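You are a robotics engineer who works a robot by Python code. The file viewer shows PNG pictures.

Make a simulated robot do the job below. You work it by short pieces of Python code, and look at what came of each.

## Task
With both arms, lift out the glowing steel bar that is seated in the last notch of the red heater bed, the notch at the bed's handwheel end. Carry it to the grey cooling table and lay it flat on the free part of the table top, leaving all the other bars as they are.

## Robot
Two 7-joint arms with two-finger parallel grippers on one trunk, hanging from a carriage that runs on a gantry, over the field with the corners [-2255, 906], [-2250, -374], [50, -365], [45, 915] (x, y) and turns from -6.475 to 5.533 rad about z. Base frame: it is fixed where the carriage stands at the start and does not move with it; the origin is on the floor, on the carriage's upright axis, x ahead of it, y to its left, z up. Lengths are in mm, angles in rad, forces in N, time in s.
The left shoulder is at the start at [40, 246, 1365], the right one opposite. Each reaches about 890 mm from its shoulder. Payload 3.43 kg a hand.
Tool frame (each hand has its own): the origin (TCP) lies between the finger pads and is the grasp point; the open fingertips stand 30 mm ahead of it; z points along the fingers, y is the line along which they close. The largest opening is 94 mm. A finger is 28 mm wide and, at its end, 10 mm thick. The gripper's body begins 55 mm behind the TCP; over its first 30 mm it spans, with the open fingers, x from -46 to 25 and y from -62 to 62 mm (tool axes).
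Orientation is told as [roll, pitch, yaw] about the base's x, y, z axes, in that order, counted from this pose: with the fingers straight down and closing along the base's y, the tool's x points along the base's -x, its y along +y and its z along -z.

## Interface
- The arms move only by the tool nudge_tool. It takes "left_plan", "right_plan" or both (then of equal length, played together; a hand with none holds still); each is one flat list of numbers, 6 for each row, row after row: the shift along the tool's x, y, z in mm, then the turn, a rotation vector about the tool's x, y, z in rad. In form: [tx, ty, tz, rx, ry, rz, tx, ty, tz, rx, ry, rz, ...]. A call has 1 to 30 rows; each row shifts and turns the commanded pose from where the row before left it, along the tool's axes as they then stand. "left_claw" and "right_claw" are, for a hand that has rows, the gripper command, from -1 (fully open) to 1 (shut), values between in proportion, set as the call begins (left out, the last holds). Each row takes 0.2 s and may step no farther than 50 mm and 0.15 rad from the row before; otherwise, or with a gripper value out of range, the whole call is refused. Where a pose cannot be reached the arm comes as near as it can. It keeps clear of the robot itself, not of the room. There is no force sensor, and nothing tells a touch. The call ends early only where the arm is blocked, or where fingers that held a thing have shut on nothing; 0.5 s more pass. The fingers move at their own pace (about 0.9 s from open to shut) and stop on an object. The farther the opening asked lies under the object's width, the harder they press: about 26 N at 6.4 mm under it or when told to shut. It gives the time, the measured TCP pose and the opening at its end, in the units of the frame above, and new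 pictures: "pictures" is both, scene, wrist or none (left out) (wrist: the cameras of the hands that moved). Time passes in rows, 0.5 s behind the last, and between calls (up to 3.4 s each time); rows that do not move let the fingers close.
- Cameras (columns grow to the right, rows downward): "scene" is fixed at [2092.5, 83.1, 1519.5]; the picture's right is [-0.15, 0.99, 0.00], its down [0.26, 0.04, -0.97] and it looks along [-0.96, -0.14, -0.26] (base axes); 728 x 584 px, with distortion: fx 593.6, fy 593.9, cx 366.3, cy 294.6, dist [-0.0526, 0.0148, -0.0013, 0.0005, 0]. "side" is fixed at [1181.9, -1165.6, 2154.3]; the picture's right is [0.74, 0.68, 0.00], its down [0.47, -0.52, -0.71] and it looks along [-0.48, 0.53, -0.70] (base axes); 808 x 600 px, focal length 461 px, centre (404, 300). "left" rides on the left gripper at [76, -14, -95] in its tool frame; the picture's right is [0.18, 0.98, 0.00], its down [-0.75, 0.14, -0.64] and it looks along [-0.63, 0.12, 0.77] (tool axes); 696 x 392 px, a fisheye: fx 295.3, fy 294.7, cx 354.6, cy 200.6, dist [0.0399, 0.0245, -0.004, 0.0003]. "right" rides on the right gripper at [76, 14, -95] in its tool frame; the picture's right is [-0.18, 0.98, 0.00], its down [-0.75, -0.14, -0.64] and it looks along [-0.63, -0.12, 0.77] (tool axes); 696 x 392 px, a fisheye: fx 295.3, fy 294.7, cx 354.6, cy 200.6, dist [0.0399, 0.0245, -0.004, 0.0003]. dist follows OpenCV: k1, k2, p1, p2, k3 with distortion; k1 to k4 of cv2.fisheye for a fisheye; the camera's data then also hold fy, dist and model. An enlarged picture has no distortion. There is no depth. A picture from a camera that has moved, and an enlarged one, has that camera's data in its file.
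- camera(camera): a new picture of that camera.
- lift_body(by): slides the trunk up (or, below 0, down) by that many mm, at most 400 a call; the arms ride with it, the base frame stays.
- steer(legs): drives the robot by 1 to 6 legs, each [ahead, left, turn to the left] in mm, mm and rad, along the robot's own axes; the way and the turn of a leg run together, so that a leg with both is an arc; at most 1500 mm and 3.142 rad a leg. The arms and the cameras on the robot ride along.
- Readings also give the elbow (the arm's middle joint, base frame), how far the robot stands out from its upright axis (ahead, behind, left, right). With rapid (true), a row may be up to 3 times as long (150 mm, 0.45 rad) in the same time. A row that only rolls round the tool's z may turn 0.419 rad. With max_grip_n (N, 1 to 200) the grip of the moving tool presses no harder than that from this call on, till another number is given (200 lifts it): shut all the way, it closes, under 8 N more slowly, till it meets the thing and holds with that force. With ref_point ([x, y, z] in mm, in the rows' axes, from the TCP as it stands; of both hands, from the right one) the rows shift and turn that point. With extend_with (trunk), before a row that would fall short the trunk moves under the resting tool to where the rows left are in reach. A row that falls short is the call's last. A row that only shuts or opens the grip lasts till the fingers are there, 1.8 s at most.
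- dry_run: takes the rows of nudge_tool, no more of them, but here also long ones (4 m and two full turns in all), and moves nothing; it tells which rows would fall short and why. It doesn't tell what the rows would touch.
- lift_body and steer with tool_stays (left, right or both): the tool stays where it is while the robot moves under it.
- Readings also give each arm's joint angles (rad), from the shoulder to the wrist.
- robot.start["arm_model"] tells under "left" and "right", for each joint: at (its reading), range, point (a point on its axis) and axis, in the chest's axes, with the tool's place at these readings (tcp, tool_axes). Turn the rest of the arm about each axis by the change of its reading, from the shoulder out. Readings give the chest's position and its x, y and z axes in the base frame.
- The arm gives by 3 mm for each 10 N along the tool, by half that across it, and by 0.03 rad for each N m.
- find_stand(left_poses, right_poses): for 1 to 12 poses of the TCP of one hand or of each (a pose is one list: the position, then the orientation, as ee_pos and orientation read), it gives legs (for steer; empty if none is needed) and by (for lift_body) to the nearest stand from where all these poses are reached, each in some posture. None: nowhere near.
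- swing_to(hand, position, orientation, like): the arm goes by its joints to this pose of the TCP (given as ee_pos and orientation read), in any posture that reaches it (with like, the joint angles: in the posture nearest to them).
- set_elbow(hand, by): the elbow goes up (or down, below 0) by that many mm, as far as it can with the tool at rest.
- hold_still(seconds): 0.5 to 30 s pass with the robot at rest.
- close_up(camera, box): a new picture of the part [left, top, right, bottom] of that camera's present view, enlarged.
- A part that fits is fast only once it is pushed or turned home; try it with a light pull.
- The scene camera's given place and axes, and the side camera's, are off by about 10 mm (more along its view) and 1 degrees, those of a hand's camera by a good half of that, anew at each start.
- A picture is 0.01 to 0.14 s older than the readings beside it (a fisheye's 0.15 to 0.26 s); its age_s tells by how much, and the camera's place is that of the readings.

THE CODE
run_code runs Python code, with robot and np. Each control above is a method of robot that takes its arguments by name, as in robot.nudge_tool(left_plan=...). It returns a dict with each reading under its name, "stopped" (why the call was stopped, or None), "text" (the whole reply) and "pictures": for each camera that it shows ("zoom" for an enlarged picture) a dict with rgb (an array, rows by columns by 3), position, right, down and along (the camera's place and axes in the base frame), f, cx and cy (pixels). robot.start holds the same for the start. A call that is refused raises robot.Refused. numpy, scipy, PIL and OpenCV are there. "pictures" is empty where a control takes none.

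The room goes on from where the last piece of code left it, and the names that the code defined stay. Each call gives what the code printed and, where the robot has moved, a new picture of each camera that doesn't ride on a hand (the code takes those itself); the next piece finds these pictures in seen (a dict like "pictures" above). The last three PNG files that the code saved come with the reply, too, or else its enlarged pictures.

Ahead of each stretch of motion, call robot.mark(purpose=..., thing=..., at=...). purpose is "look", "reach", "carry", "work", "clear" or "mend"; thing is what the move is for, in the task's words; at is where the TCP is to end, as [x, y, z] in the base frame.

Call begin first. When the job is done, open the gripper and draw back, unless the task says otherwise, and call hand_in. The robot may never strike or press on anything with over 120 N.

Request:
begin()

```text
The code runs in /workdir/runs/start0.
time: 0.0
left_ee_pos: [462.6, 371.1, 1385.1]
left_orientation: [0.0, 0.001, 0.001]
left_finger_gap: 94.2
left_joint angles: [-0.346, 2.557, 0.483, 1.625, -1.407, 0.895, 2.131]
left_elbow: [163.7, 419.6, 1627.0]
right_ee_pos: [389.1, -54.1, 1378.1]
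right_orientation: [0.0, 0.001, 0.001]
right_finger_gap: 94.1
right_joint angles: [2.827, 0.199, -2.243, 1.906, -0.799, 1.045, -3.011]
right_elbow: [162.7, -290.2, 1677.2]
trunk travel left (down, up): [-518.0, 263.0]
robot x, y, heading: [-1.2, 0.5, -0.002]
stands out: [516.0, 94.0, 503.0, 361.0]
chest position: [1.3, -0.1, 1365.3]
chest axes: [[1.0, 0.0, 0.0], [0.0, 1.0, 0.0], [0.0, 0.0, 1.0]]
at 0 s; pictures: scene, side
```

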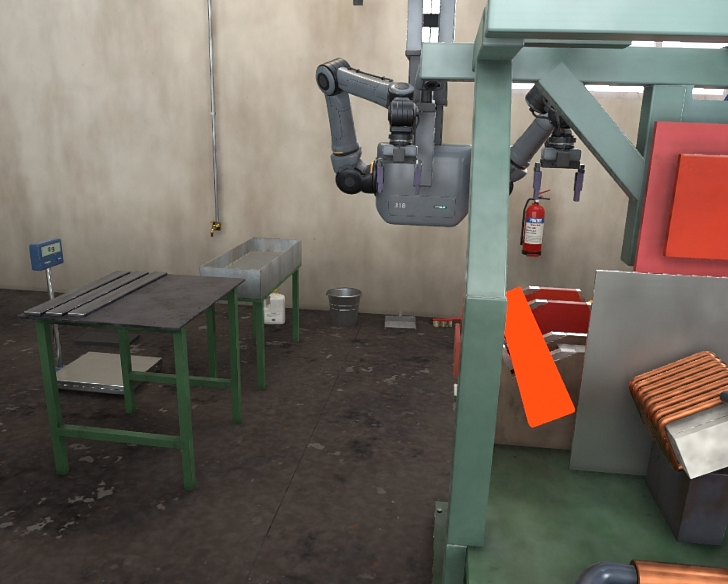

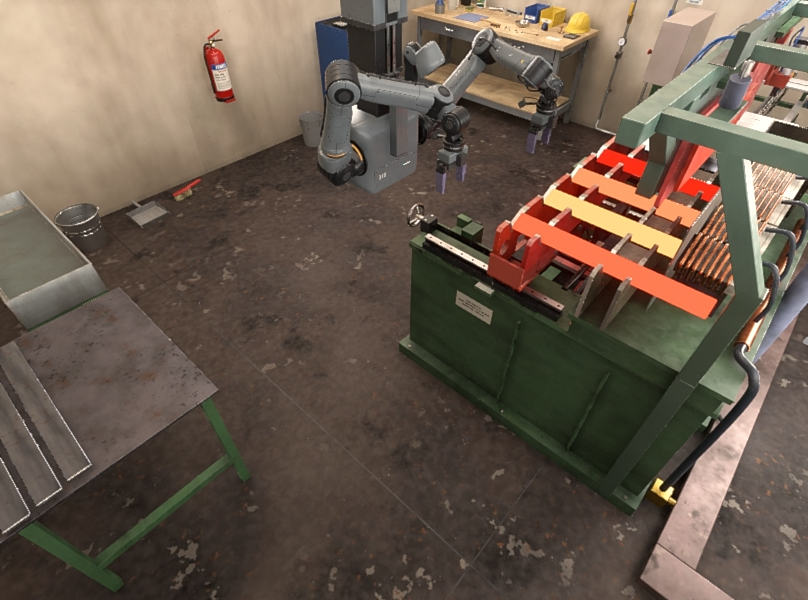

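```python
import json
from PIL import Image
print(robot.start.keys())
print(robot.start['arm_model'])
for k,p in robot.start['pictures'].items():
    print(k,{a:b for a,b in p.items() if a!='rgb'})
z1=robot.close_up(camera='side',box=[480,130,750,340])
z2=robot.close_up(camera='scene',box=[440,260,620,440])
z3=robot.close_up(camera='side',box=[390,170,590,330])
print({a:b for a,b in z1['pictures']['zoom'].items() if a!='rgb'})
```

```text
dict_keys(['stopped', 'text', 'time', 'left_ee_pos', 'left_orientation', 'left_finger_gap', 'left_joint angles', 'left_elbow', 'right_ee_pos', 'right_orientation', 'right_finger_gap', 'right_joint angles', 'right_elbow', 'trunk travel left (down, up)', 'robot x, y, heading', 'stands out', 'chest position', 'chest axes', 'pictures', 'arm_model'])
{'left': {'at': [-0.3461, 2.55726, 0.48346, 1.62543, -1.40708, 0.895, 2.13157], 'range': [[-1.15192, 2.96706], [-0.40143, 2.56563], [-2.56563, 2.56563], [0.03491, 2.51327], [-1.46608, 1.46608], [-2.00713, 2.00713], [-3.00197, 3.00197]], 'point': [[40.0, 173.2, 0.0], [40.0, 246.2, 0.0], [68.8, 302.3, 79.8], [164.6, 421.0, 264.0], [430.7, 319.4, 259.5], [463.1, 371.1, 210.6], [463.1, 371.1, 155.6]], 'axis': [[0.0, -1.0, 0.0], [0.9407, 0.0, -0.3393], [-0.283, -0.5517, -0.7846], [0.2715, 0.7385, -0.6172], [-0.3328, -0.5297, -0.7802], [-0.8468, 0.5319, 0.0001], [0.0001, 0.0, 1.0]], 'slides': [False, False, False, False, False, False, False], 'tcp': [463.1, 371.1, 20.6], 'tool_axes': [[-1.0, 0.0001, 0.0001], [0.0001, 1.0, 0.0], [-0.0001, 0.0, -1.0]]}, 'right': {'at': [2.82691, 0.19879, -2.24292, 1.9059, -0.79866, 1.04563, -3.00999], 'range': [[-1.15192, 2.96706], [-0.40143, 2.56563], [-2.56563, 2.56563], [0.03491, 2.51327], [-1.46608, 1.46608], [-2.00713, 2.00713], [-3.00197, 3.00197]], 'point': [[40.0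, -173.2, 0.0], [40.0, -246.2, 0.0], [70.8, -266.3, 94.8], [162.8, -289.1, 314.4], [321.1, -63.6, 242.5], [388.2, -54.7, 203.3], [388.2, -54.7, 148.3]], 'axis': [[0.0, -1.0, 0.0], [0.9509, 0.0, -0.3095], [0.3034, -0.1975, 0.9322], [-0.7061, 0.6103, 0.3591], [0.497, 0.0658, 0.8653], [-0.1312, 0.9914, 0.0], [0.0, 0.0, -1.0]], 'slides': [False, False, False, False, False, False, False], 'tcp': [388.2, -54.7, 13.3], 'tool_axes': [[-1.0, 0.0001, 0.0], [0.0001, 1.0, 0.0], [0.0, 0.0, -1.0]]}}
scene {'position': array([2092.5,   83.1, 1519.5]), 'right': array([-0.1481,  0.989 ,  0.    ]), 'down': array([ 0.2563,  0.0384, -0.9658]), 'along': array([-0.9552, -0.1431, -0.2592]), 'f': 593.6, 'cx': 366.3, 'cy': 294.6, 'fy': 593.9, 'dist': array([-0.0526,  0.0148, -0.0013,  0.0005,  0.    ]), 'model': 'radial', 'age_s': 0.088}
right {'position': array([ 312. ,  -40.8, 1473.1]), 'right': array([1.839e-01, 9.830e-01, 7.000e-04]), 'down': array([ 0.7539, -0.1415,  0.6416]), 'along': array([ 0.6308, -0.1174, -0.767 ]), 'f': 295.3, 'cx': 354.6, 'cy': 200.6, 'fy': 294.7, 'dist': array([ 0.0399,  0.0245, -0.004 ,  0.0003]), 'model': 'fisheye', 'age_s': 0.173}
left {'position': array([ 386.5,  357.6, 1478.2]), 'right': array([-1.835e-01,  9.830e-01, -9.000e-04]), 'down': array([0.7534, 0.1412, 0.6422]), 'along': array([ 0.6315,  0.1171, -0.7665]), 'f': 295.3, 'cx': 354.6, 'cy': 200.6, 'fy': 294.7, 'dist': array([ 0.0399,  0.0245, -0.004 ,  0.0003]), 'model': 'fisheye', 'age_s': 0.209}
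side {'position': array([ 1181.9, -1165.6,  2154.3]), 'right': array([0.7363, 0.6767, 0.    ]), 'down': array([ 0.4735, -0.5152, -0.7144]), 'along': array([-0.4834,  0.526 , -0.6997]), 'f': 461.3, 'cx': 404.0, 'cy': 300.0, 'age_s': 0.093}
{'position': array([ 1181.9, -1165.6,  2154.3]), 'right': array([0.7363, 0.6767, 0.    ]), 'down': array([ 0.4735, -0.5152, -0.7144]), 'along': array([-0.4834,  0.526 , -0.6997]), 'f': 1317.9, 'cx': -198.9, 'cy': 485.7, 'age_s': 0.093}
at 0 s; pictures: 002_zoom.png, 003_zoom.png, 004_zoom.png
```

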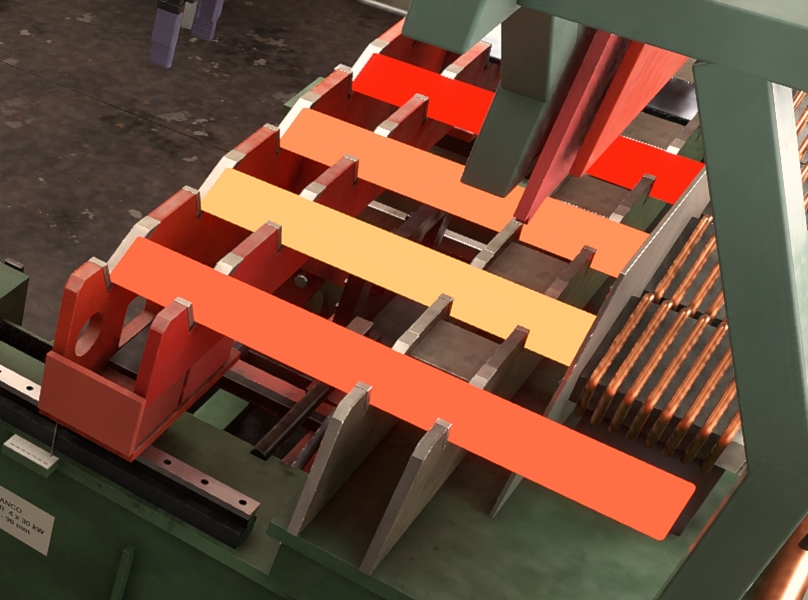

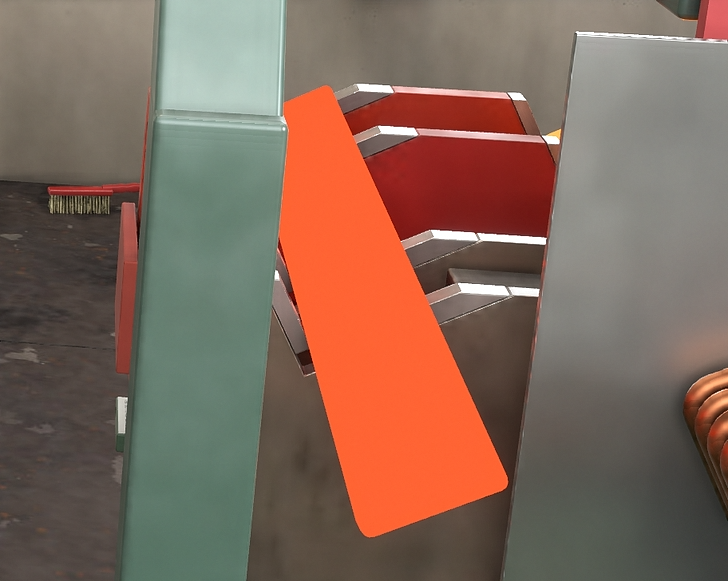

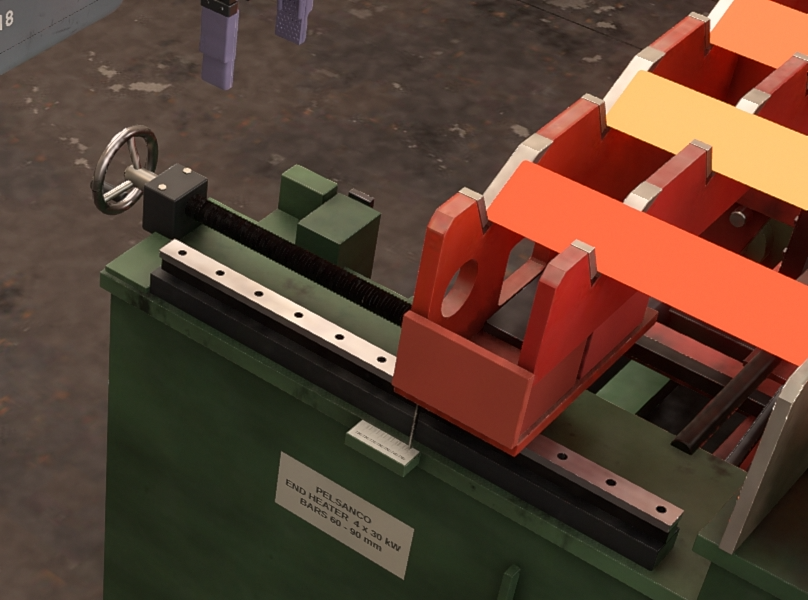

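```python
for h in ['left','right']:
    p=robot.camera(camera=h)['pictures'][h]
    globals()['p0'+h]=p
    Image.fromarray(p['rgb']).resize((1392,784),Image.LANCZOS).save(h+'0.png')
z=robot.close_up(camera='side',box=[0,270,270,600])
Image.fromarray(z['pictures']['zoom']['rgb']).save('t.png')
zt_side=z['pictures']['zoom']
```

```text
at 0 s; pictures: left0.png, right0.png, t.png
```

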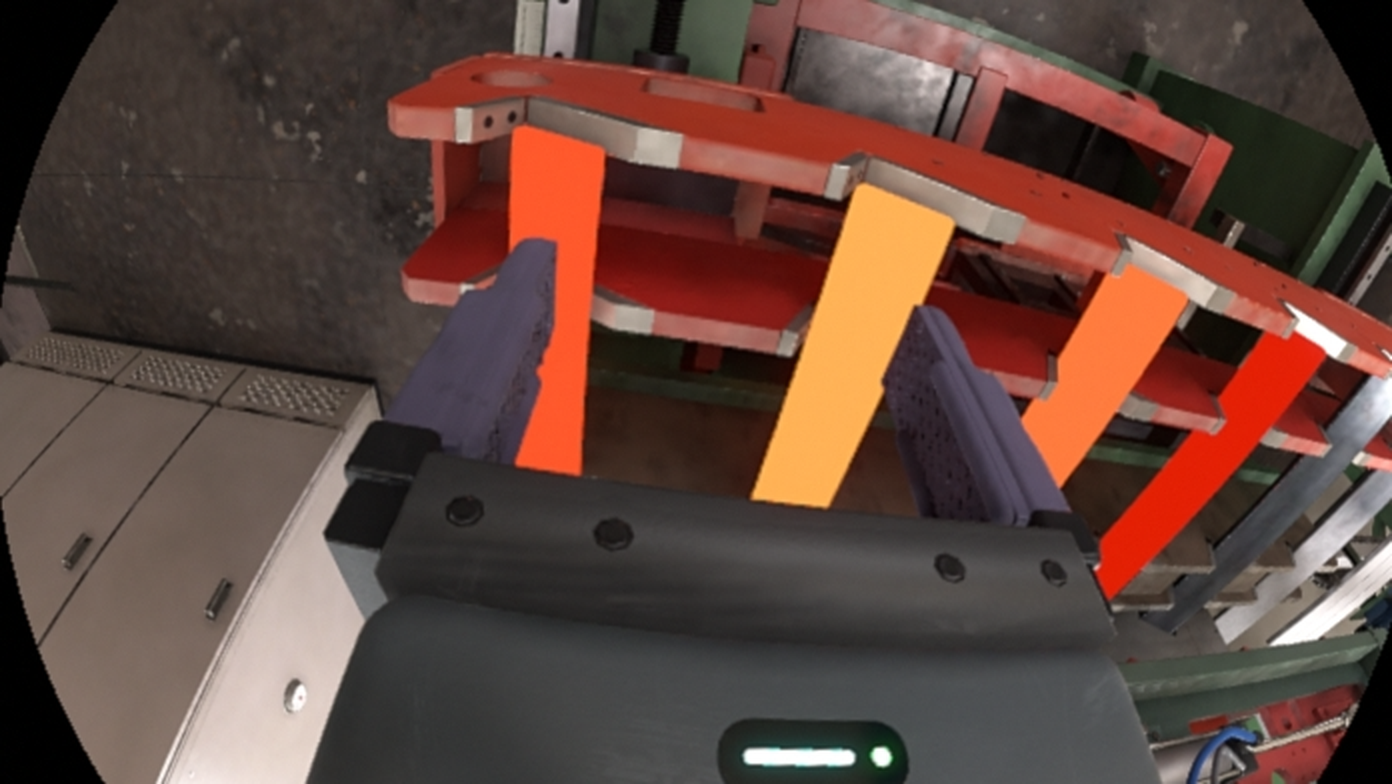

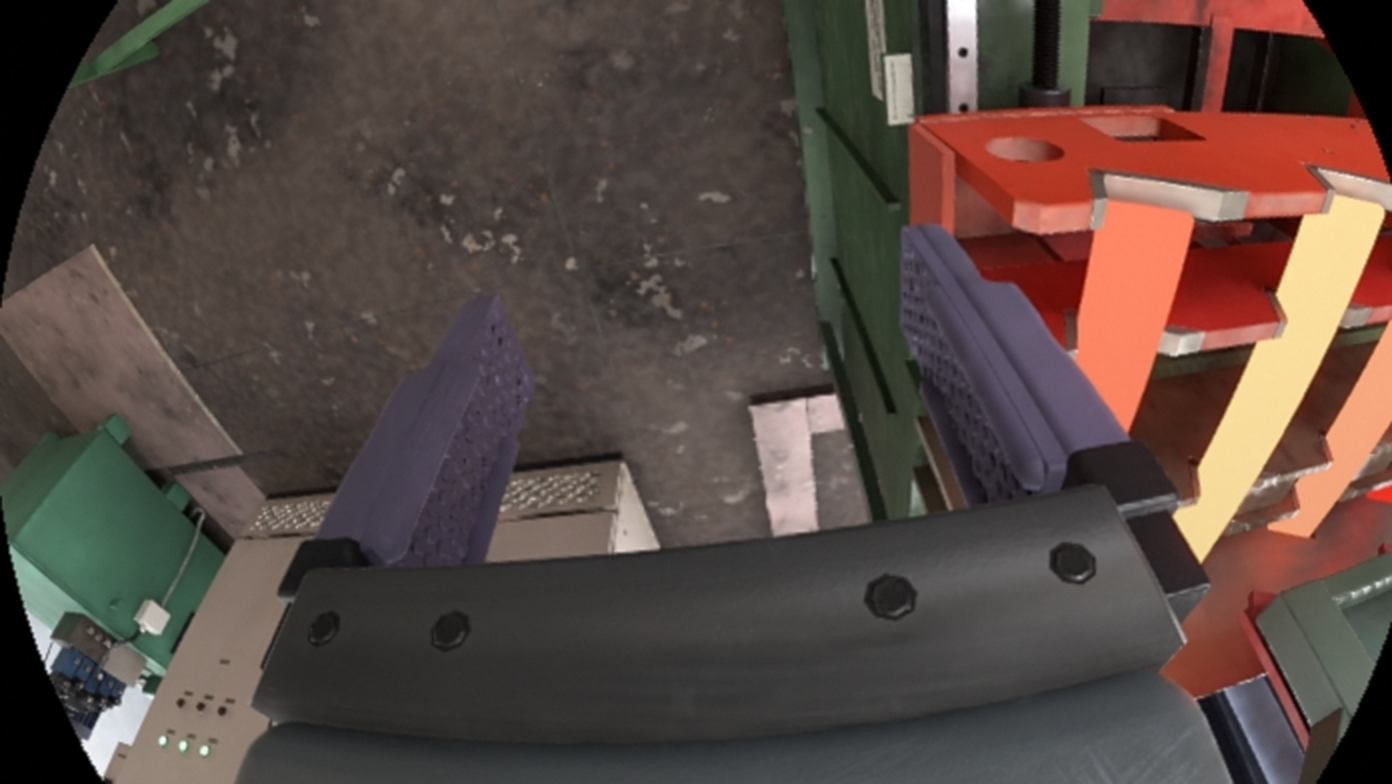

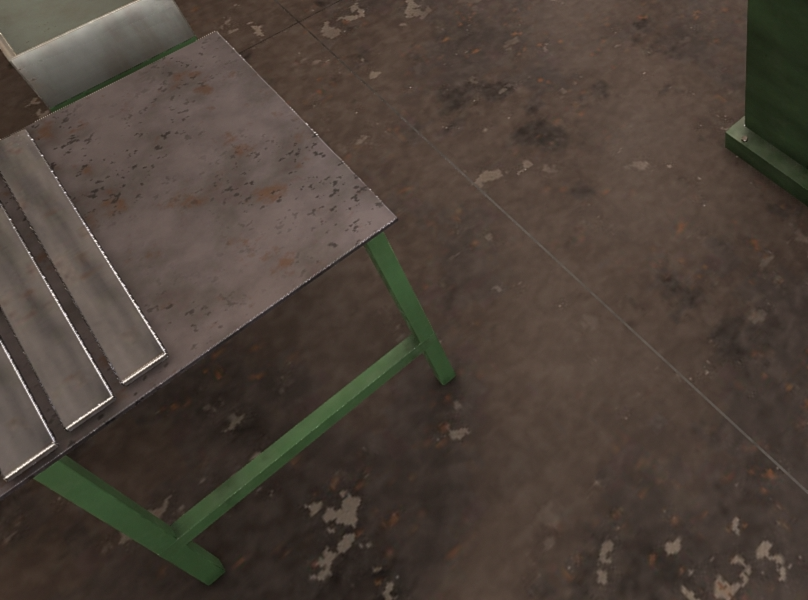

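```python
import cv2
from scipy.spatial.transform import Rotation as Rot
from scipy.optimize import least_squares
np.set_printoptions(precision=3,suppress=True)
def ray(p,u,v):
    K=np.array([[p['f'],0,p['cx']],[0,p.get('fy',p['f']),p['cy']],[0,0,1.]])
    pt=np.array([[[u,v]]],float)
    if p.get('model')=='fisheye':
        x,y=cv2.fisheye.undistortPoints(pt,K,np.array(p['dist'],float))[0,0]
    elif p.get('model')=='radial':
        x,y=cv2.undistortPoints(pt,K,np.array(p['dist'],float))[0,0]
    else:
        x,y=(u-p['cx'])/p['f'],(v-p['cy'])/p.get('fy',p['f'])
    d=x*p['right']+y*p['down']+p['along']
    return np.array(p['position'],float),d/np.linalg.norm(d)
def proj(p,X):
    X=np.atleast_2d(np.array(X,float))
    R=np.array([p['right'],p['down'],p['along']])
    c=(X-p['position'])@R.T
    K=np.array([[p['f'],0,p['cx']],[0,p.get('fy',p['f']),p['cy']],[0,0,1.]])
    if p.get('model')=='fisheye':
        r=np.hypot(c[:,0],c[:,1]);th=np.arctan2(r,c[:,2]);k=p['dist']
        td=th*(1+k[0]*th**2+k[1]*th**4+k[2]*th**6+k[3]*th**8)
        return np.stack([K[0,0]*td*c[:,0]/r+K[0,2],K[1,1]*td*c[:,1]/r+K[1,2]],1)
    if p.get('model')=='radial':
        return cv2.projectPoints(c,np.zeros(3),np.zeros(3),K,np.array(p['dist'],float))[0][:,0]
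    return np.stack([K[0,0]*c[:,0]/c[:,2]+K[0,2],K[1,1]*c[:,1]/c[:,2]+K[1,2]],1)
def tri(obs):
    A=np.zeros((3,3));b=np.zeros(3);rs=[ray(*o) for o in obs]
    for o,d in rs:
        M=np.eye(3)-np.outer(d,d);A+=M;b+=M@o
    X=np.linalg.solve(A,b)
    return X,[round(float(np.linalg.norm(np.cross(X-o,d))),1) for o,d in rs]
def onz(p,u,v,z):
    o,d=ray(p,u,v);return o+d*(z-o[2])/d[2]
def zoom(cam,box,name):
    p=robot.close_up(camera=cam,box=box)['pictures']['zoom']
    Image.fromarray(p['rgb']).save(name+'.png');return p
S0=robot.start['pictures']['scene'];D0=robot.start['pictures']['side']
Z1=z1['pictures']['zoom'];Z2=z2['pictures']['zoom'];Z3=z3['pictures']['zoom']
print('near hi',tri([(Z1,139,236),(Z2,331,84),(p0left,606/2,148/2),(p0right,1195/2,211/2)]))
print('near hi wrist',tri([(p0left,606/2,148/2),(p0right,1195/2,211/2)]))
print('near hi fixed',tri([(Z1,139,236),(Z2,331,84)]))
print('near lo',tri([(Z1,108,277),(p0left,514/2,124/2),(p0right,1108/2,199/2)]))
print('near lo wrist',tri([(p0left,514/2,124/2),(p0right,1108/2,199/2)]))
print('far hi',tri([(Z1,697,485),(Z2,509,480)]))
print('far lo',tri([(Z1,666,537),(Z2,360,530)]))
zl=zoom('left',[180,10,380,170],'a');zr=zoom('right',[480,60,680,220],'b');zs=zoom('scene',[10,230,310,440],'c')
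```

```text
near hi (array([ 485.698,  290.283, 1124.026]), [5.3, 22.5, 24.9, 0.9])
near hi wrist (array([ 497.935,  311.681, 1102.659]), [2.0, 2.0])
near hi fixed (array([ 488.89 ,  270.374, 1130.228]), [6.1, 6.1])
near lo (array([ 486.985,  237.471, 1084.386]), [13.0, 11.7, 2.4])
near lo wrist (array([ 495.952,  242.889, 1076.013]), [2.6, 2.6])
far hi (array([1208.92 ,  286.315, 1114.57 ]), [8.6, 8.6])
far lo (array([1211.204,  218.097, 1083.949]), [8.9, 8.9])
at 0 s; pictures: a.png, b.png, c.png
```

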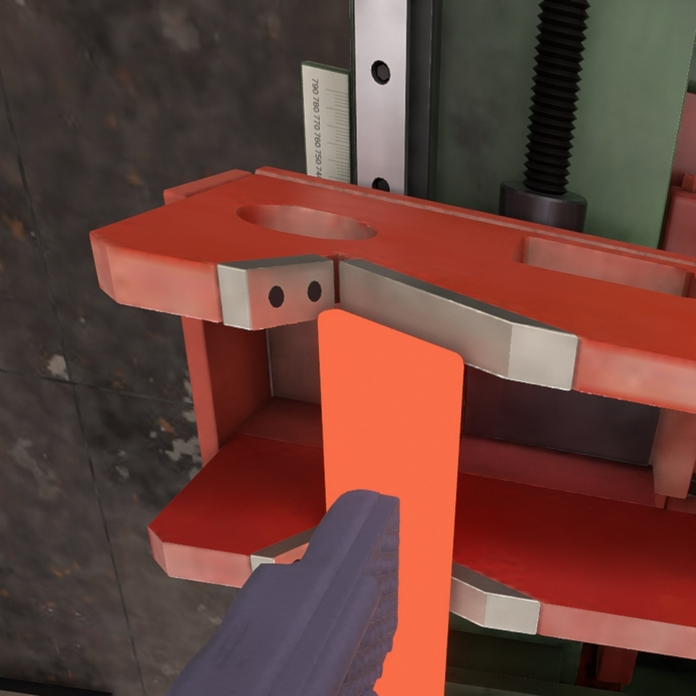

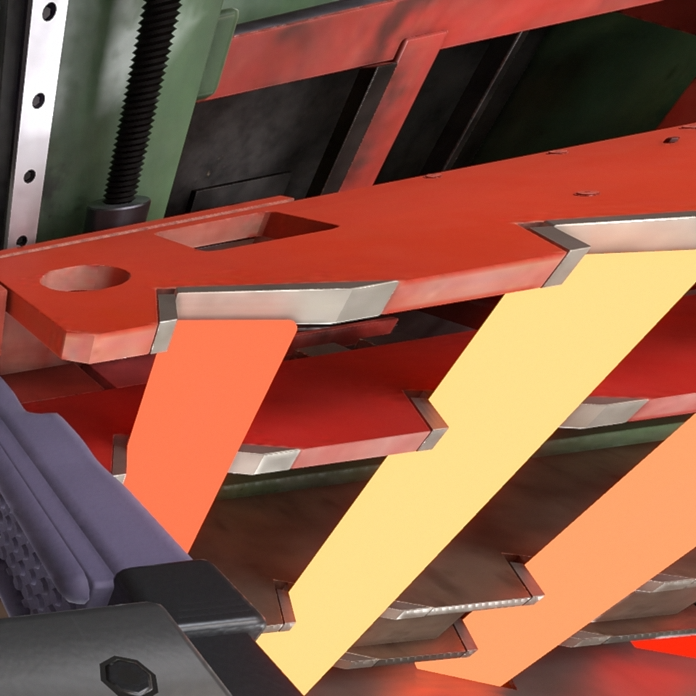

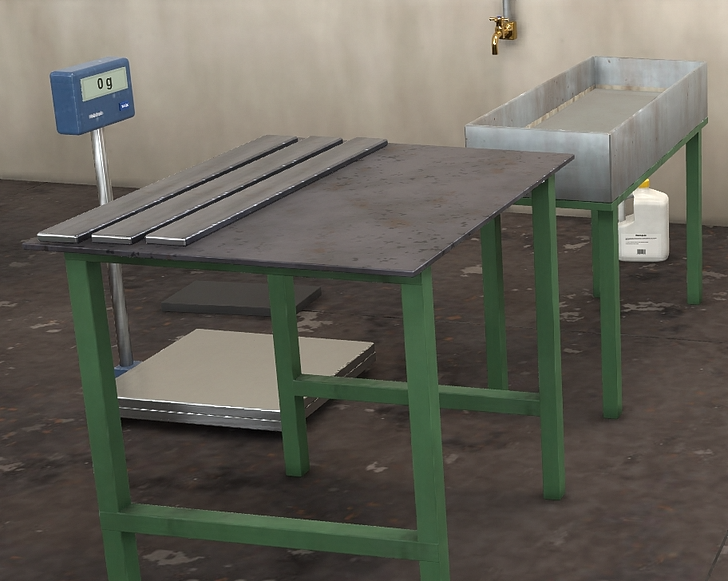

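```python
za=zoom('scene',[360,130,440,210],'a');zb=zoom('scene',[520,135,600,215],'b');zc=zoom('side',[410,130,500,205],'c')
st=robot.start
def pose(st,h):
    r,p,y=st[h+'_orientation']
    R=Rot.from_euler('xyz',[r,p,y]).as_matrix()@np.diag([-1,1,-1.])
    return np.array(st[h+'_ee_pos']),R
for h,zz in [('right',za),('left',zb),('right',zc)]:
    P,R=pose(st,h)
    print(h,proj(zz,[P+R@np.array([sx*14,sy*52,30]) for sy in(-1,1) for sx in (-1,1)]))
```

```text
right [[280.119 493.303]
 [287.928 486.177]
 [545.583 497.3  ]
 [549.277 490.049]]
left [[261.04  478.004]
 [250.212 470.037]
 [557.695 482.484]
 [541.694 474.365]]
right [[349.666 525.707]
 [296.124 500.775]
 [504.275 427.667]
 [451.272 404.453]]
at 0 s; pictures: a.png, b.png, c.png
```

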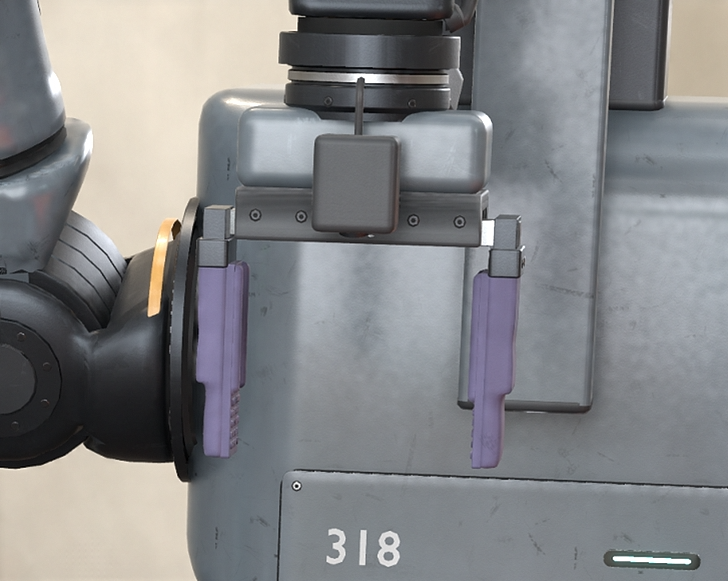

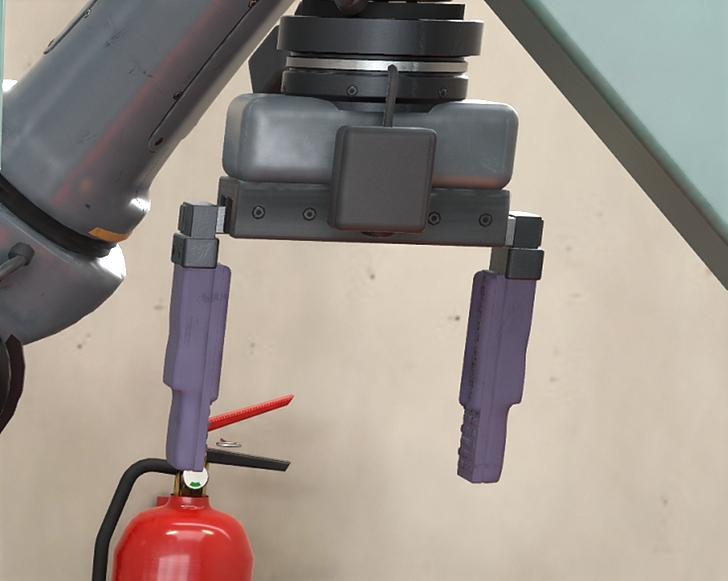

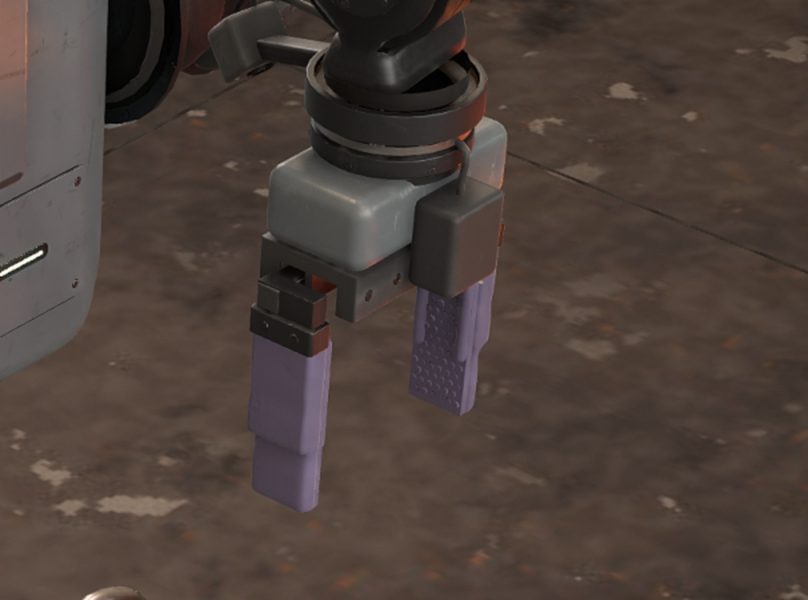

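```python
zd=zoom('side',[495,95,585,162],'a');ze=zoom('side',[485,185,605,275],'b');zf=zoom('side',[575,225,735,345],'c')
```

```text
at 0 s; pictures: a.png, b.png, c.png
```

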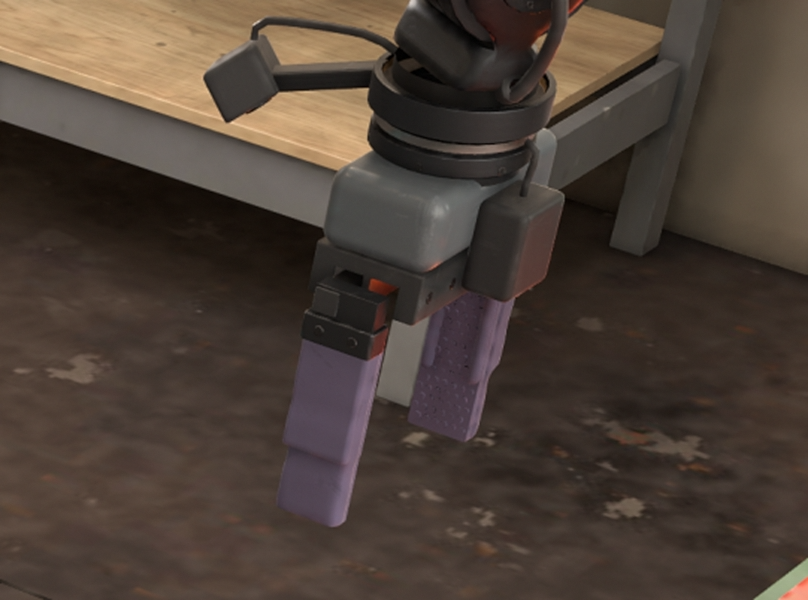

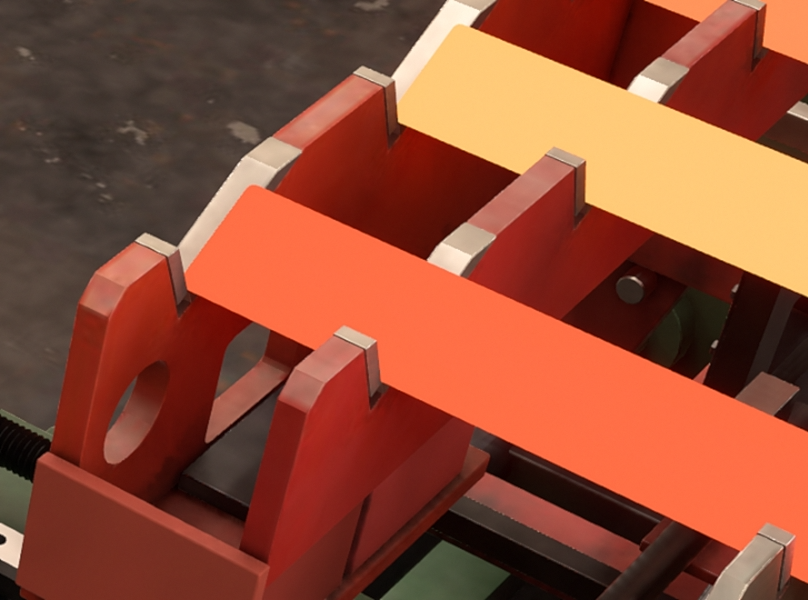

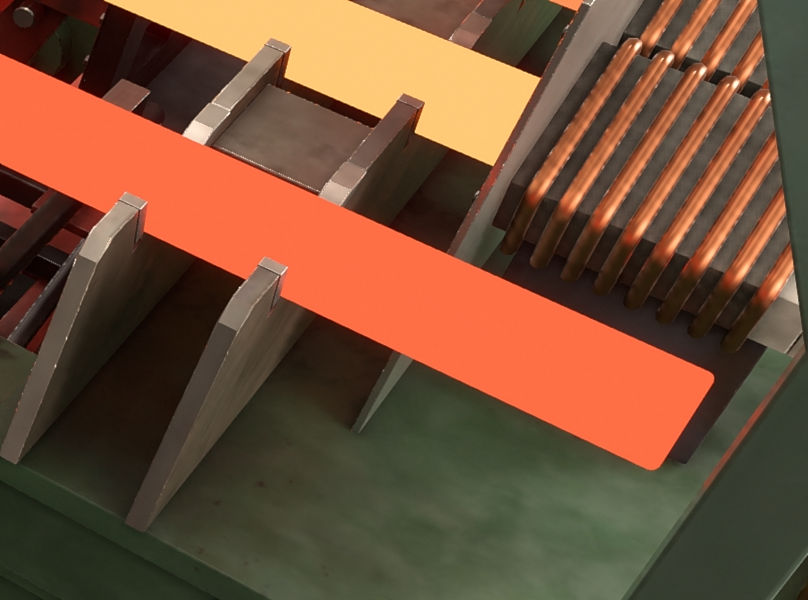

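```python
CAM={}
def tag(p,c): p['cam']=c;return p
for p in [S0,Z2,zs,za,zb]:tag(p,'scene')
for p in [D0,Z1,Z3,zt_side,zc,zd,ze,zf]:tag(p,'side')
for p in [p0left,zl]:tag(p,'left')
for p in [p0right,zr]:tag(p,'right')
cams=['scene','side','left','right']
def corr(p,x=None):
    x=CAM[p['cam']] if x is None else x
    R=np.array([p['right'],p['down'],p['along']]).T
    R2=R@Rot.from_rotvec(x[3:]).as_matrix()
    q=dict(p);q['position']=p['position']+R@x[:3];q['right'],q['down'],q['along']=R2.T
    return q
F={
'A1':[(ze,135,241),(zl,219,264),(zr,157,322)],
'A2':[(ze,168,257),(zl,225,323),(zr,151,352)],
'A3':[(ze,147,233),(zl,245,269),(zr,175,320)],
'A4':[(ze,179,248),(zl,250,329),(zr,167,351)],
'B1':[(ze,271,137),(zl,578,337),(zr,398,281)],
'B2':[(ze,302,151),(zl,573,390),(zr,381,315),(Z2,394,92)],
'B3':[(ze,247,155),(zl,511,324),(zr,352,288)],
'B4':[(ze,279,170),(zl,508,378),(zr,337,322),(Z2,358,91)],
'C1':[(ze,466,222),(zl,540,603),(zr,300,450)],
'C2':[(ze,496,236),(zl,536,634),(zr,289,468),(Z2,417,135)],
'C3':[(ze,441,241),(zl,488,594),(zr,266,454)],
'C4':[(ze,472,256),(zl,486,625),(zr,255,474),(Z2,380,134)],
'D1':[(ze,353,73),(p0left,827/2,163/2),(zr,568,252)],
'D2':[(ze,384,87),(p0left,824/2,195/2),(zr,542,286)],
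'E1':[(ze,546,153),(zr,433,430)],
'E2':[(ze,576,167),(zr,419,450)],
'T1':[(zs,413,272),(zt_side,397,217)],
'T2':[(zs,574,154),(zt_side,217,32)],
'b1':[(zs,185,238),(zt_side,165,353)],
'b2':[(zs,146,236),(zt_side,123,381)],
'b3':[(zs,387,139),(zt_side,27,131)],
}
PL,RL=pose(st,'left');PR,RR=pose(st,'right')
KN=[(PR+RR@[-14,-52,30],za,216,457),(PR+RR@[-14,52,30],za,485,468),(PL+RL@[-14,-52,30],zb,188,470),(PL+RL@[-14,52,30],zb,486,483),
(PR+RR@[0,-57,30],zc,279,502),(PR+RR@[0,47,30],zc,435,404),(PL+RL@[0,-57,30],zd,306,517),(PL+RL@[0,47,30],zd,437,432)]
def BA(F,KN):
    names=list(F)
    x0=np.concatenate([np.zeros(24)]+[tri(F[n])[0] for n in names])
    def res(x):
        c={k:x[6*i:6*i+6] for i,k in enumerate(cams)};r=[]
        for k in cams:
            s=1 if k in('scene','side') else .55
            r+=list(c[k]/(np.array([8,8,14,.014,.014,.014])*s))
        for i,n in enumerate(names):
            X=x[24+3*i:27+3*i]
            for p,u,v in F[n]:
                sg=max(1.0,p['f']/1200*1.3)
                r+=list((proj(corr(p,c[p['cam']]),X)[0]-[u,v])/sg)
        for X,p,u,v in KN:
            r+=list((proj(corr(p,c[p['cam']]),X)[0]-[u,v])/(p['f']*1.3/np.linalg.norm(X-p['position'])))
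        g=lambda n:x[24+3*names.index(n):27+3*names.index(n)]
        r+=[(g('T1')[2]-g('T2')[2]),(g('b1')[2]-g('b3')[2]),g('B2')[2]-g('C2')[2]]
        return np.array(r)
    s=least_squares(res,x0,loss='soft_l1',x_scale='jac')
    for i,k in enumerate(cams):CAM[k]=s.x[6*i:6*i+6];print(k,CAM[k])
    print(s.cost,np.abs(s.fun).max())
    return {n:s.x[24+3*i:27+3*i] for i,n in enumerate(names)}
PT=BA(F,KN)
for n in PT:print(n,PT[n],tri([(corr(p),u,v) for p,u,v in F[n]])[1])
```

```text
scene [ 4.616 -4.114 -2.825 -0.012  0.016 -0.022]
side [ 8.225  2.961 -0.173 -0.002  0.004 -0.001]
left [ -5.962   0.377 -11.483   0.     -0.008  -0.003]
right [ 2.46  -0.883  4.053 -0.003  0.003  0.001]
12.478494834786694 1.5845930022181873
A1 [ 476.603  201.649 1116.228] [0.7, 0.5, 0.9]
A2 [ 498.153  202.295 1118.295] [0.3, 0.3, 0.4]
A3 [ 476.3    212.341 1117.684] [0.6, 0.5, 0.5]
A4 [ 498.496  212.667 1119.221] [0.2, 0.2, 0.3]
B1 [ 476.498  348.523 1118.856] [0.2, 0.2, 0.2]
B2 [ 498.287  349.642 1119.101] [1.0, 0.3, 0.5, 0.4]
B3 [ 476.177  320.401 1119.801] [0.5, 0.4, 0.7]
B4 [ 497.962  321.29  1120.185] [0.4, 0.1, 1.1, 1.1]
C1 [ 608.638  348.461 1118.573] [0.3, 0.2, 0.4]
C2 [ 627.941  348.672 1118.67 ] [0.1, 0.3, 0.7, 0.6]
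C3 [ 607.408  321.358 1119.62 ] [0.1, 0.2, 0.2]
C4 [ 627.716  321.679 1118.465] [0.2, 0.3, 0.6, 0.5]
D1 [ 475.58   440.557 1122.08 ] [0.9, 0.9, 0.4]
D2 [ 497.618  444.804 1118.908] [0.2, 0.2, 0.0]
E1 [ 607.604  444.452 1119.203] [0.5, 0.5]
E2 [ 627.293  446.068 1118.574] [0.1, 0.1]
T1 [  68.182 -905.764  771.587] [1.1, 1.1]
T2 [-719.332 -909.858  771.657] [0.1, 0.1]
b1 [   33.885 -1323.998   787.447] [0.9, 0.9]
b2 [   34.463 -1391.385   787.835] [0.9, 0.9]
b3 [ -686.752 -1318.692   787.477] [1.3, 1.3]
at 0 s; pictures: none, as the robot has not moved
```

```python
zlf=tag(zoom('left',[220,90,520,260],'a'),'left');zrf=tag(zoom('right',[200,90,540,280],'b'),'right')
from PIL import ImageDraw
def overlay(p,pts=(),segs=(),name='o',scale=1,c=True):
    im=Image.fromarray(p['rgb']);im=im.resize((im.width*scale,im.height*scale),Image.LANCZOS);d=ImageDraw.Draw(im)
    q=corr(p) if c else p
    for X in pts:
        u,v=(proj(q,X)[0]+.5)*scale-.5;d.ellipse([u-2,v-2,u+2,v+2],outline=(0,255,0))
    for a,b in segs:
        uv=(proj(q,np.linspace(a,b,30))+.5)*scale-.5
        ok=(np.linspace(a,b,30)-q['position'])@q['along']>5
        if ok.sum()>1:d.line([tuple(x) for x in uv[ok]],fill=(0,255,255))
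    im.save(name+'.png')
for h,zz,n in [('left',zlf,'a'),('right',zrf,'b')]:
    P,R=pose(st,h)
    pts=[P+R@np.array([sx*14,sy*47,30]) for sy in(-1,1) for sx in (-1,1)]
    print(h,proj(zz,pts),proj(corr(zz),pts));overlay(zz,pts,name=n)
```

```text
left [[103.947 345.303]
 [100.131 238.137]
 [470.74  400.209]
 [513.415 308.303]] [[146.307 348.558]
 [147.734 250.738]
 [485.811 400.241]
 [526.842 315.072]]
right [[171.269 372.611]
 [135.268 294.497]
 [483.104 325.269]
 [485.944 234.216]] [[157.997 373.6  ]
 [119.208 293.447]
 [477.636 324.921]
 [480.045 231.144]]
at 0 s; pictures: a.png, b.png
```

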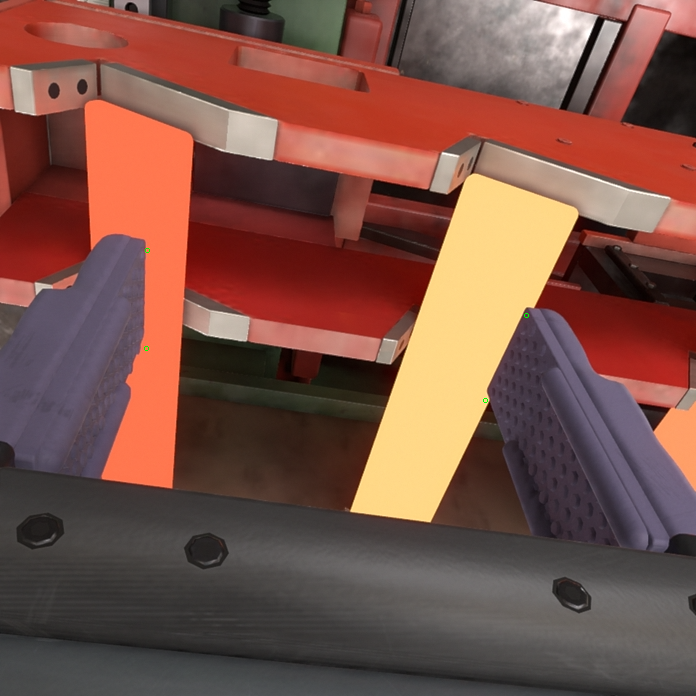

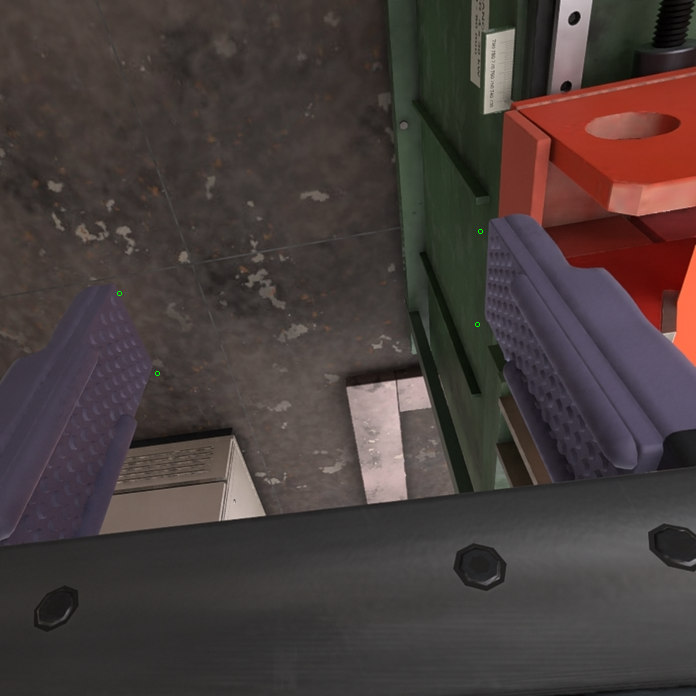

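```python
KN2=KN+[(PL+RL@[-14,-47,30],zlf,144,340),(PL+RL@[14,-47,30],zlf,145,239),(PL+RL@[-14,47,30],zlf,487,392),(PL+RL@[14,47,30],zlf,527,308),
(PR+RR@[-14,-47,30],zrf,153,364),(PR+RR@[14,-47,30],zrf,111,285),(PR+RR@[-14,47,30],zrf,486,319),(PR+RR@[14,47,30],zrf,490,221)]
PT=BA(F,KN2)
for n in PT:print(n,PT[n])
def ctri(obs):return tri([(corr(p),u,v) for p,u,v in obs])
print('near hi',ctri([(ze,253,183),(Z2,331,84),(zl,464,355),(zr,299,320)]))
print('near lo',ctri([(ze,184,284),(zl,319,308)]))
print('far hi',ctri([(zf,716,374),(Z2,507,476)]))
print('far lo',ctri([(zf,659,467),(Z2,358,526)]))
for u,v in [(121,200),(141,208),(147,201),(259,264),(281,274),(288,267)]:print('tooth',onz(corr(zf),u,v,1118))
zg=tag(zoom('scene',[505,370,595,440],'a'),'scene')
zh=tag(zoom('scene',[400,0,728,300],'b'),'scene')
zi=tag(zoom('side',[590,20,808,240],'c'),'side')
```

```text
scene [ 6.513 -5.767 -3.147 -0.013  0.014 -0.022]
side [ 6.269  0.69  -0.91  -0.004  0.006 -0.003]
left [ -5.404   3.095 -10.314   0.005  -0.009  -0.006]
right [ 1.156  0.709  8.924 -0.002  0.01   0.   ]
14.871219454584637 1.5775897468325921
A1 [ 478.225  200.962 1116.635]
A2 [ 499.745  201.714 1118.753]
A3 [ 477.907  211.677 1118.038]
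A4 [ 500.081  212.103 1119.628]
B1 [ 477.826  348.128 1119.038]
B2 [ 499.547  349.273 1119.426]
B3 [ 477.577  319.973 1119.923]
B4 [ 499.328  320.912 1120.411]
C1 [ 609.45   348.301 1119.143]
C2 [ 628.732  348.582 1119.142]
C3 [ 608.344  321.226 1120.14 ]
C4 [ 628.567  321.598 1119.007]
D1 [ 476.585  440.118 1122.607]
D2 [ 498.525  444.399 1119.51 ]
E1 [ 608.418  444.913 1119.529]
E2 [ 628.075  446.649 1118.882]
T1 [  70.458 -906.046  771.543]
T2 [-713.803 -910.202  771.603]
b1 [   36.495 -1324.035   787.658]
b2 [   37.158 -1391.347   788.139]
b3 [ -680.931 -1318.271   787.683]
near hi (array([ 494.303,  298.777, 1119.591]), [1.3, 2.9, 2.6, 2.5])
near lo (array([ 497.585,  230.598, 1083.078]), [1.0, 1.0])
far hi (array([1223.256,  303.638, 1117.104]), [0.1, 0.1])
far lo (array([1224.309,  236.344, 1083.8  ]), [0.5, 0.5])
tooth [ 862.957  203.585 1118.   ]
tooth [ 877.038  204.997 1118.   ]
tooth [ 876.747  214.923 1118.   ]
tooth [ 961.798  204.446 1118.   ]
tooth [ 976.941  204.777 1118.   ]
tooth [ 977.482  214.865 1118.   ]
at 0 s; pictures: a.png, b.png, c.png
```

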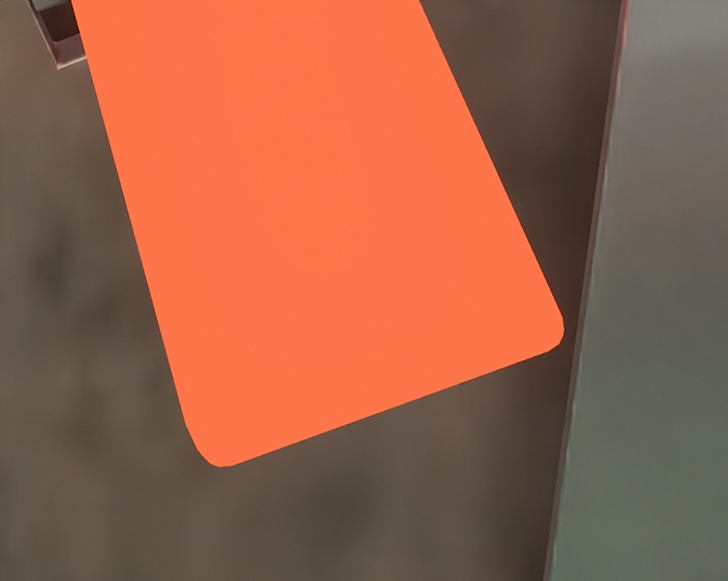

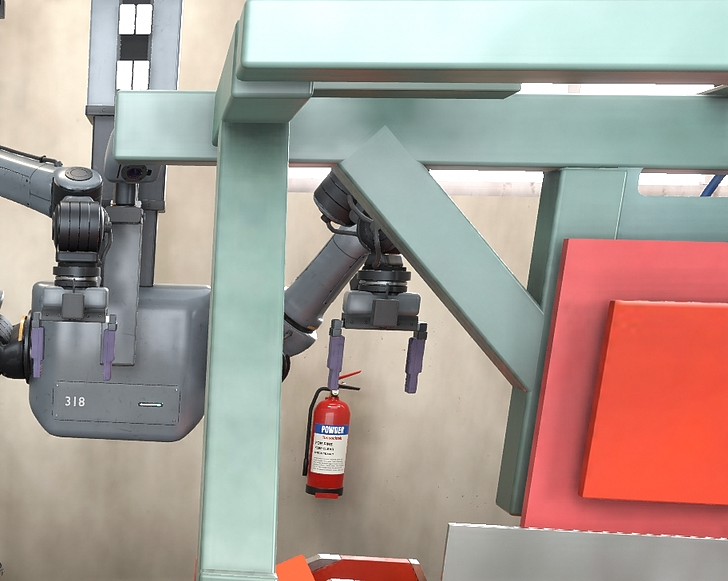

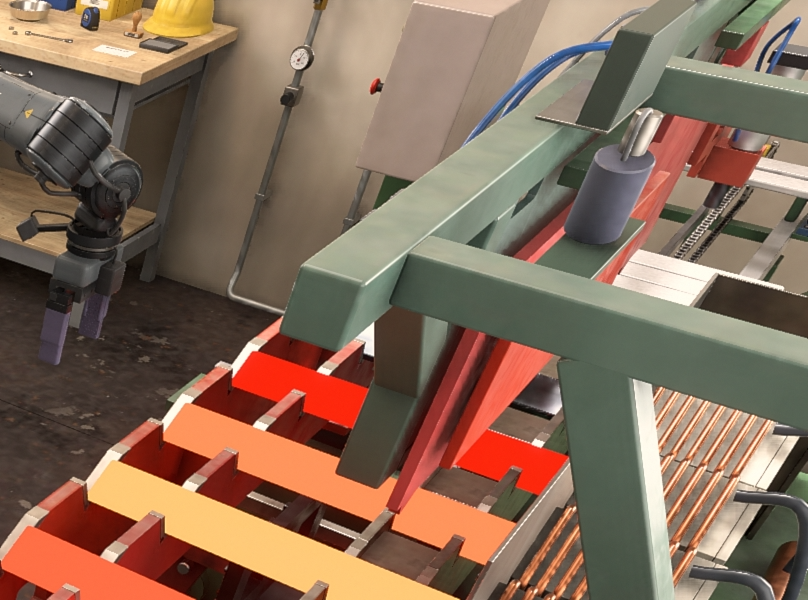

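```python
print('beam end top+x',ctri([(zi,362,281),(zh,117,91)]))
print('beam end bot+x',ctri([(zi,340,349),(zh,115,160)]))
zb_=ctri([(zi,340,349),(zh,115,160)])[0][2]
print('beam end bot-x',onz(corr(zi),281,333,zb_))
print('cross bot',ctri([(zi,391,301),(zh,212,143)]))
print('post top',ctri([(zi,632,378),(zh,221,122)]))
print('post top -x',onz(corr(zi),560,361,ctri([(zi,632,378),(zh,221,122)])[0][2]))
print('post knee',ctri([(D0,757,291),(S0,467,297)]))
print('post foot',ctri([(D0,616,492),(S0,447,545)]))
print('hanger bottom',ctri([(zi,381,488),(zh,500,510)]))
print('shield top corner',ctri([(Z1,621,274),(Z2,576,33)]))
print('brace bottom',ctri([(zi,417,398),(zh,527,391)]))
# silhouette fit
def edgepts(p,seed,tol=22):
    im=cv2.GaussianBlur(p['rgb'],(3,3),0).astype(int);c=im[seed[1],seed[0]]
    m=(np.abs(im-c).max(2)<tol).astype(np.uint8)
    n,l=cv2.connectedComponents(m);m=(l==l[seed[1],seed[0]]).astype(np.uint8)
    cs,_=cv2.findContours(m,cv2.RETR_EXTERNAL,cv2.CHAIN_APPROX_NONE)
    return max(cs,key=len)[:,0].astype(float)
from scipy.spatial import ConvexHull
def barpts(b):
    cx,cy,cz,roll,pit,yaw,L,W,T,r=b
    R=Rot.from_euler('xyz',[roll,pit,yaw]).as_matrix()
    o=[]
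    for sx in(-1,1):
        for sy in(-1,1):
            for sz in(-1,1):
                for d in [(1,0,0),(0,1,0),(0,0,1),(.707,.707,0),(.707,0,.707),(0,.707,.707),(.577,.577,.577),(0,.92,.38),(0,.38,.92)]:
                    o.append(np.array([sx,sy,sz])*(np.array([L/2-r,W/2-r,T/2-r])+r*np.array(d)))
    return np.array(o)@R.T+[cx,cy,cz]
def sdist(q,X,e):
    h=ConvexHull(proj(q,X));return (e@h.equations[:,:2].T+h.equations[:,2]).max(1)
E=[(corr(p),edgepts(p,s,30)[::4]) for p,s in [(zg,(350,250)),(Z2,(380,380)),(ze,(500,370)),(zf,(500,350)),(zl,(400,420)),(zr,(210,400))]]
b=np.array([860,268,1101,.42,0,.006,725,72,12,3.])
for fs,th in [(4,15),(1.5,5),(1,3)]:
    EE=[(q,e[np.abs(sdist(q,barpts(b),e)+1)<th*max(1,q['f']/2500)]) for q,e in E]
    s=least_squares(lambda b:np.concatenate([sdist(q,barpts(b),e)+1 for q,e in EE]),b,loss='cauchy',f_scale=fs,x_scale=[1,1,1,.01,.003,.003,1,1,1,1]);b=s.x
    print(b,[len(e) for q,e in EE],[round(np.abs(sdist(q,barpts(b),e)+1).mean(),2) for q,e in EE])
BAR=b.copy()
```

```text
beam end top+x (array([ 884.576,   21.425, 1685.366]), [0.4, 0.4])
beam end bot+x (array([ 887.102,   23.312, 1621.375]), [1.6, 1.6])
beam end bot-x [ 833.077   20.688 1621.375]
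cross bot (array([ 891.079,  118.284, 1637.283]), [0.4, 0.4])
post top (array([1100.237,  119.339, 1633.92 ]), [0.2, 0.2])
post top -x [1044.695  110.173 1633.92 ]
post knee (array([1285.061,  127.232, 1308.708]), [7.8, 7.8])
post foot (array([1215.228,  -28.8  ,  686.964]), [194.2, 194.2])
hanger bottom (array([ 890.235,  441.073, 1283.524]), [1.7, 1.7])
shield top corner (array([1048.341,  351.184, 1297.509]), [1.3, 1.3])
brace bottom (array([ 884.502,  450.979, 1404.752]), [0.4, 0.4])
[ 858.581  268.168 1098.442    0.491    0.003    0.009  727.397   75.294
   13.647    4.921] [306, 238, 328, 377, 176, 135] [np.float64(1.4), np.float64(1.17), np.float64(1.94), np.float64(1.79), np.float64(1.17), np.float64(1.81)]
[ 856.578  268.493 1097.771    0.491    0.005    0.01   723.216   75.442
   14.821    5.147] [293, 226, 301, 355, 170, 118] [np.float64(0.48), np.float64(0.52), np.float64(0.46), np.float64(1.15), np.float64(0.81), np.float64(0.85)]
[ 856.226  268.565 1097.653    0.49     0.006    0.01   722.41    75.46
   15.127    5.223] [291, 223, 297, 322, 169, 114] [np.float64(0.43), np.float64(0.46), np.float64(0.38), np.float64(0.29), np.float64(0.83), np.float64(0.78)]
at 0 s; pictures: none, as the robot has not moved
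```

```python
AM=robot.start['arm_model']
def fk(h,q,full=False):
    m=AM[h];R=np.eye(3);t=np.zeros(3);pts=[];axs=[]
    for i in range(7):
        a=np.array(m['axis'][i]);a=a/np.linalg.norm(a);p=np.array(m['point'][i])
        pts.append(R@p+t);axs.append(R@a)
        Ri=cv2.Rodrigues(a*(q[i]-m['at'][i]))[0]
        t=R@(p-Ri@p)+t;R=R@Ri
    P=R@m['tcp']+t;Rt=R@np.array(m['tool_axes']).T
    return (P,Rt,np.array(pts),np.array(axs)) if full else (P,Rt)
def Rz(a):return Rot.from_euler('z',a).as_matrix()
def Ry(a):return Rot.from_euler('y',a).as_matrix()
def Rx(a):return Rot.from_euler('x',a).as_matrix()
R0=np.diag([-1,1,-1.])
def rv(R):return Rot.from_matrix(R).as_rotvec()
def ik(h,P,R,stand,q0,mar=.05,reg=.5):
    x,y,th,z=stand;Pc=Rz(-th)@(P-[x,y,z]);Rc=Rz(-th)@R
    rg=np.array(AM[h]['range']);lo,hi=rg[:,0]+mar,rg[:,1]-mar
    q0=np.clip(q0,lo+1e-4,hi-1e-4)
    def f(q):
        p,r=fk(h,q);return np.r_[p-Pc,300*rv(r@Rc.T),reg*(q-q0)]
    def J(q):
        p,r,pts,ax=fk(h,q,True);return np.r_[np.cross(ax,p-pts).T,300*ax.T,reg*np.eye(7)]
    s=least_squares(f,q0,jac=J,bounds=(lo,hi),max_nfev=60)
    return s.x,np.linalg.norm(s.fun[:6])
BC=BAR[:3].copy();BR=Rot.from_euler('xyz',[.49,.003,.008]).as_matrix()
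def grasp(x,pitch,tipdepth=8,flip=False,C=None,Rb=None):
    C=BC if C is None else C;Rb=BR if Rb is None else Rb
    R=Rb@Ry(-pitch)@R0@(Rz(np.pi) if flip else np.eye(3))
    c=C+Rb[:,0]*(x-BC[0])
    return c+R[:,2]*(tipdepth/np.cos(pitch)-30),R
rng=np.random.default_rng(0)
QS={h:np.array(AM[h]['at']) for h in AM}
for xl,pl,xr,pr in [(682,.6,1032,.6),(580,.5,1032,.6),(580,.35,1025,.5)]:
    print('---',xl,pl,xr,pr)
    for th in [.6,.75,.9,1.05]:
        for y in [100,170,240,310]:
            sd=(45,y,th,1290)
            ql,el=ik('left',*grasp(xl,pl),sd,QS['left']);qr,er=ik('right',*grasp(xr,pr),sd,QS['right'])
            if max(el,er)<25:print(th,y,round(el,1),round(er,1),ql.round(2),qr.round(2))
```

```text
--- 682 0.6 1032 0.6
--- 580 0.5 1032 0.6
--- 580 0.35 1025 0.5
at 0 s; pictures: none, as the robot has not moved
```

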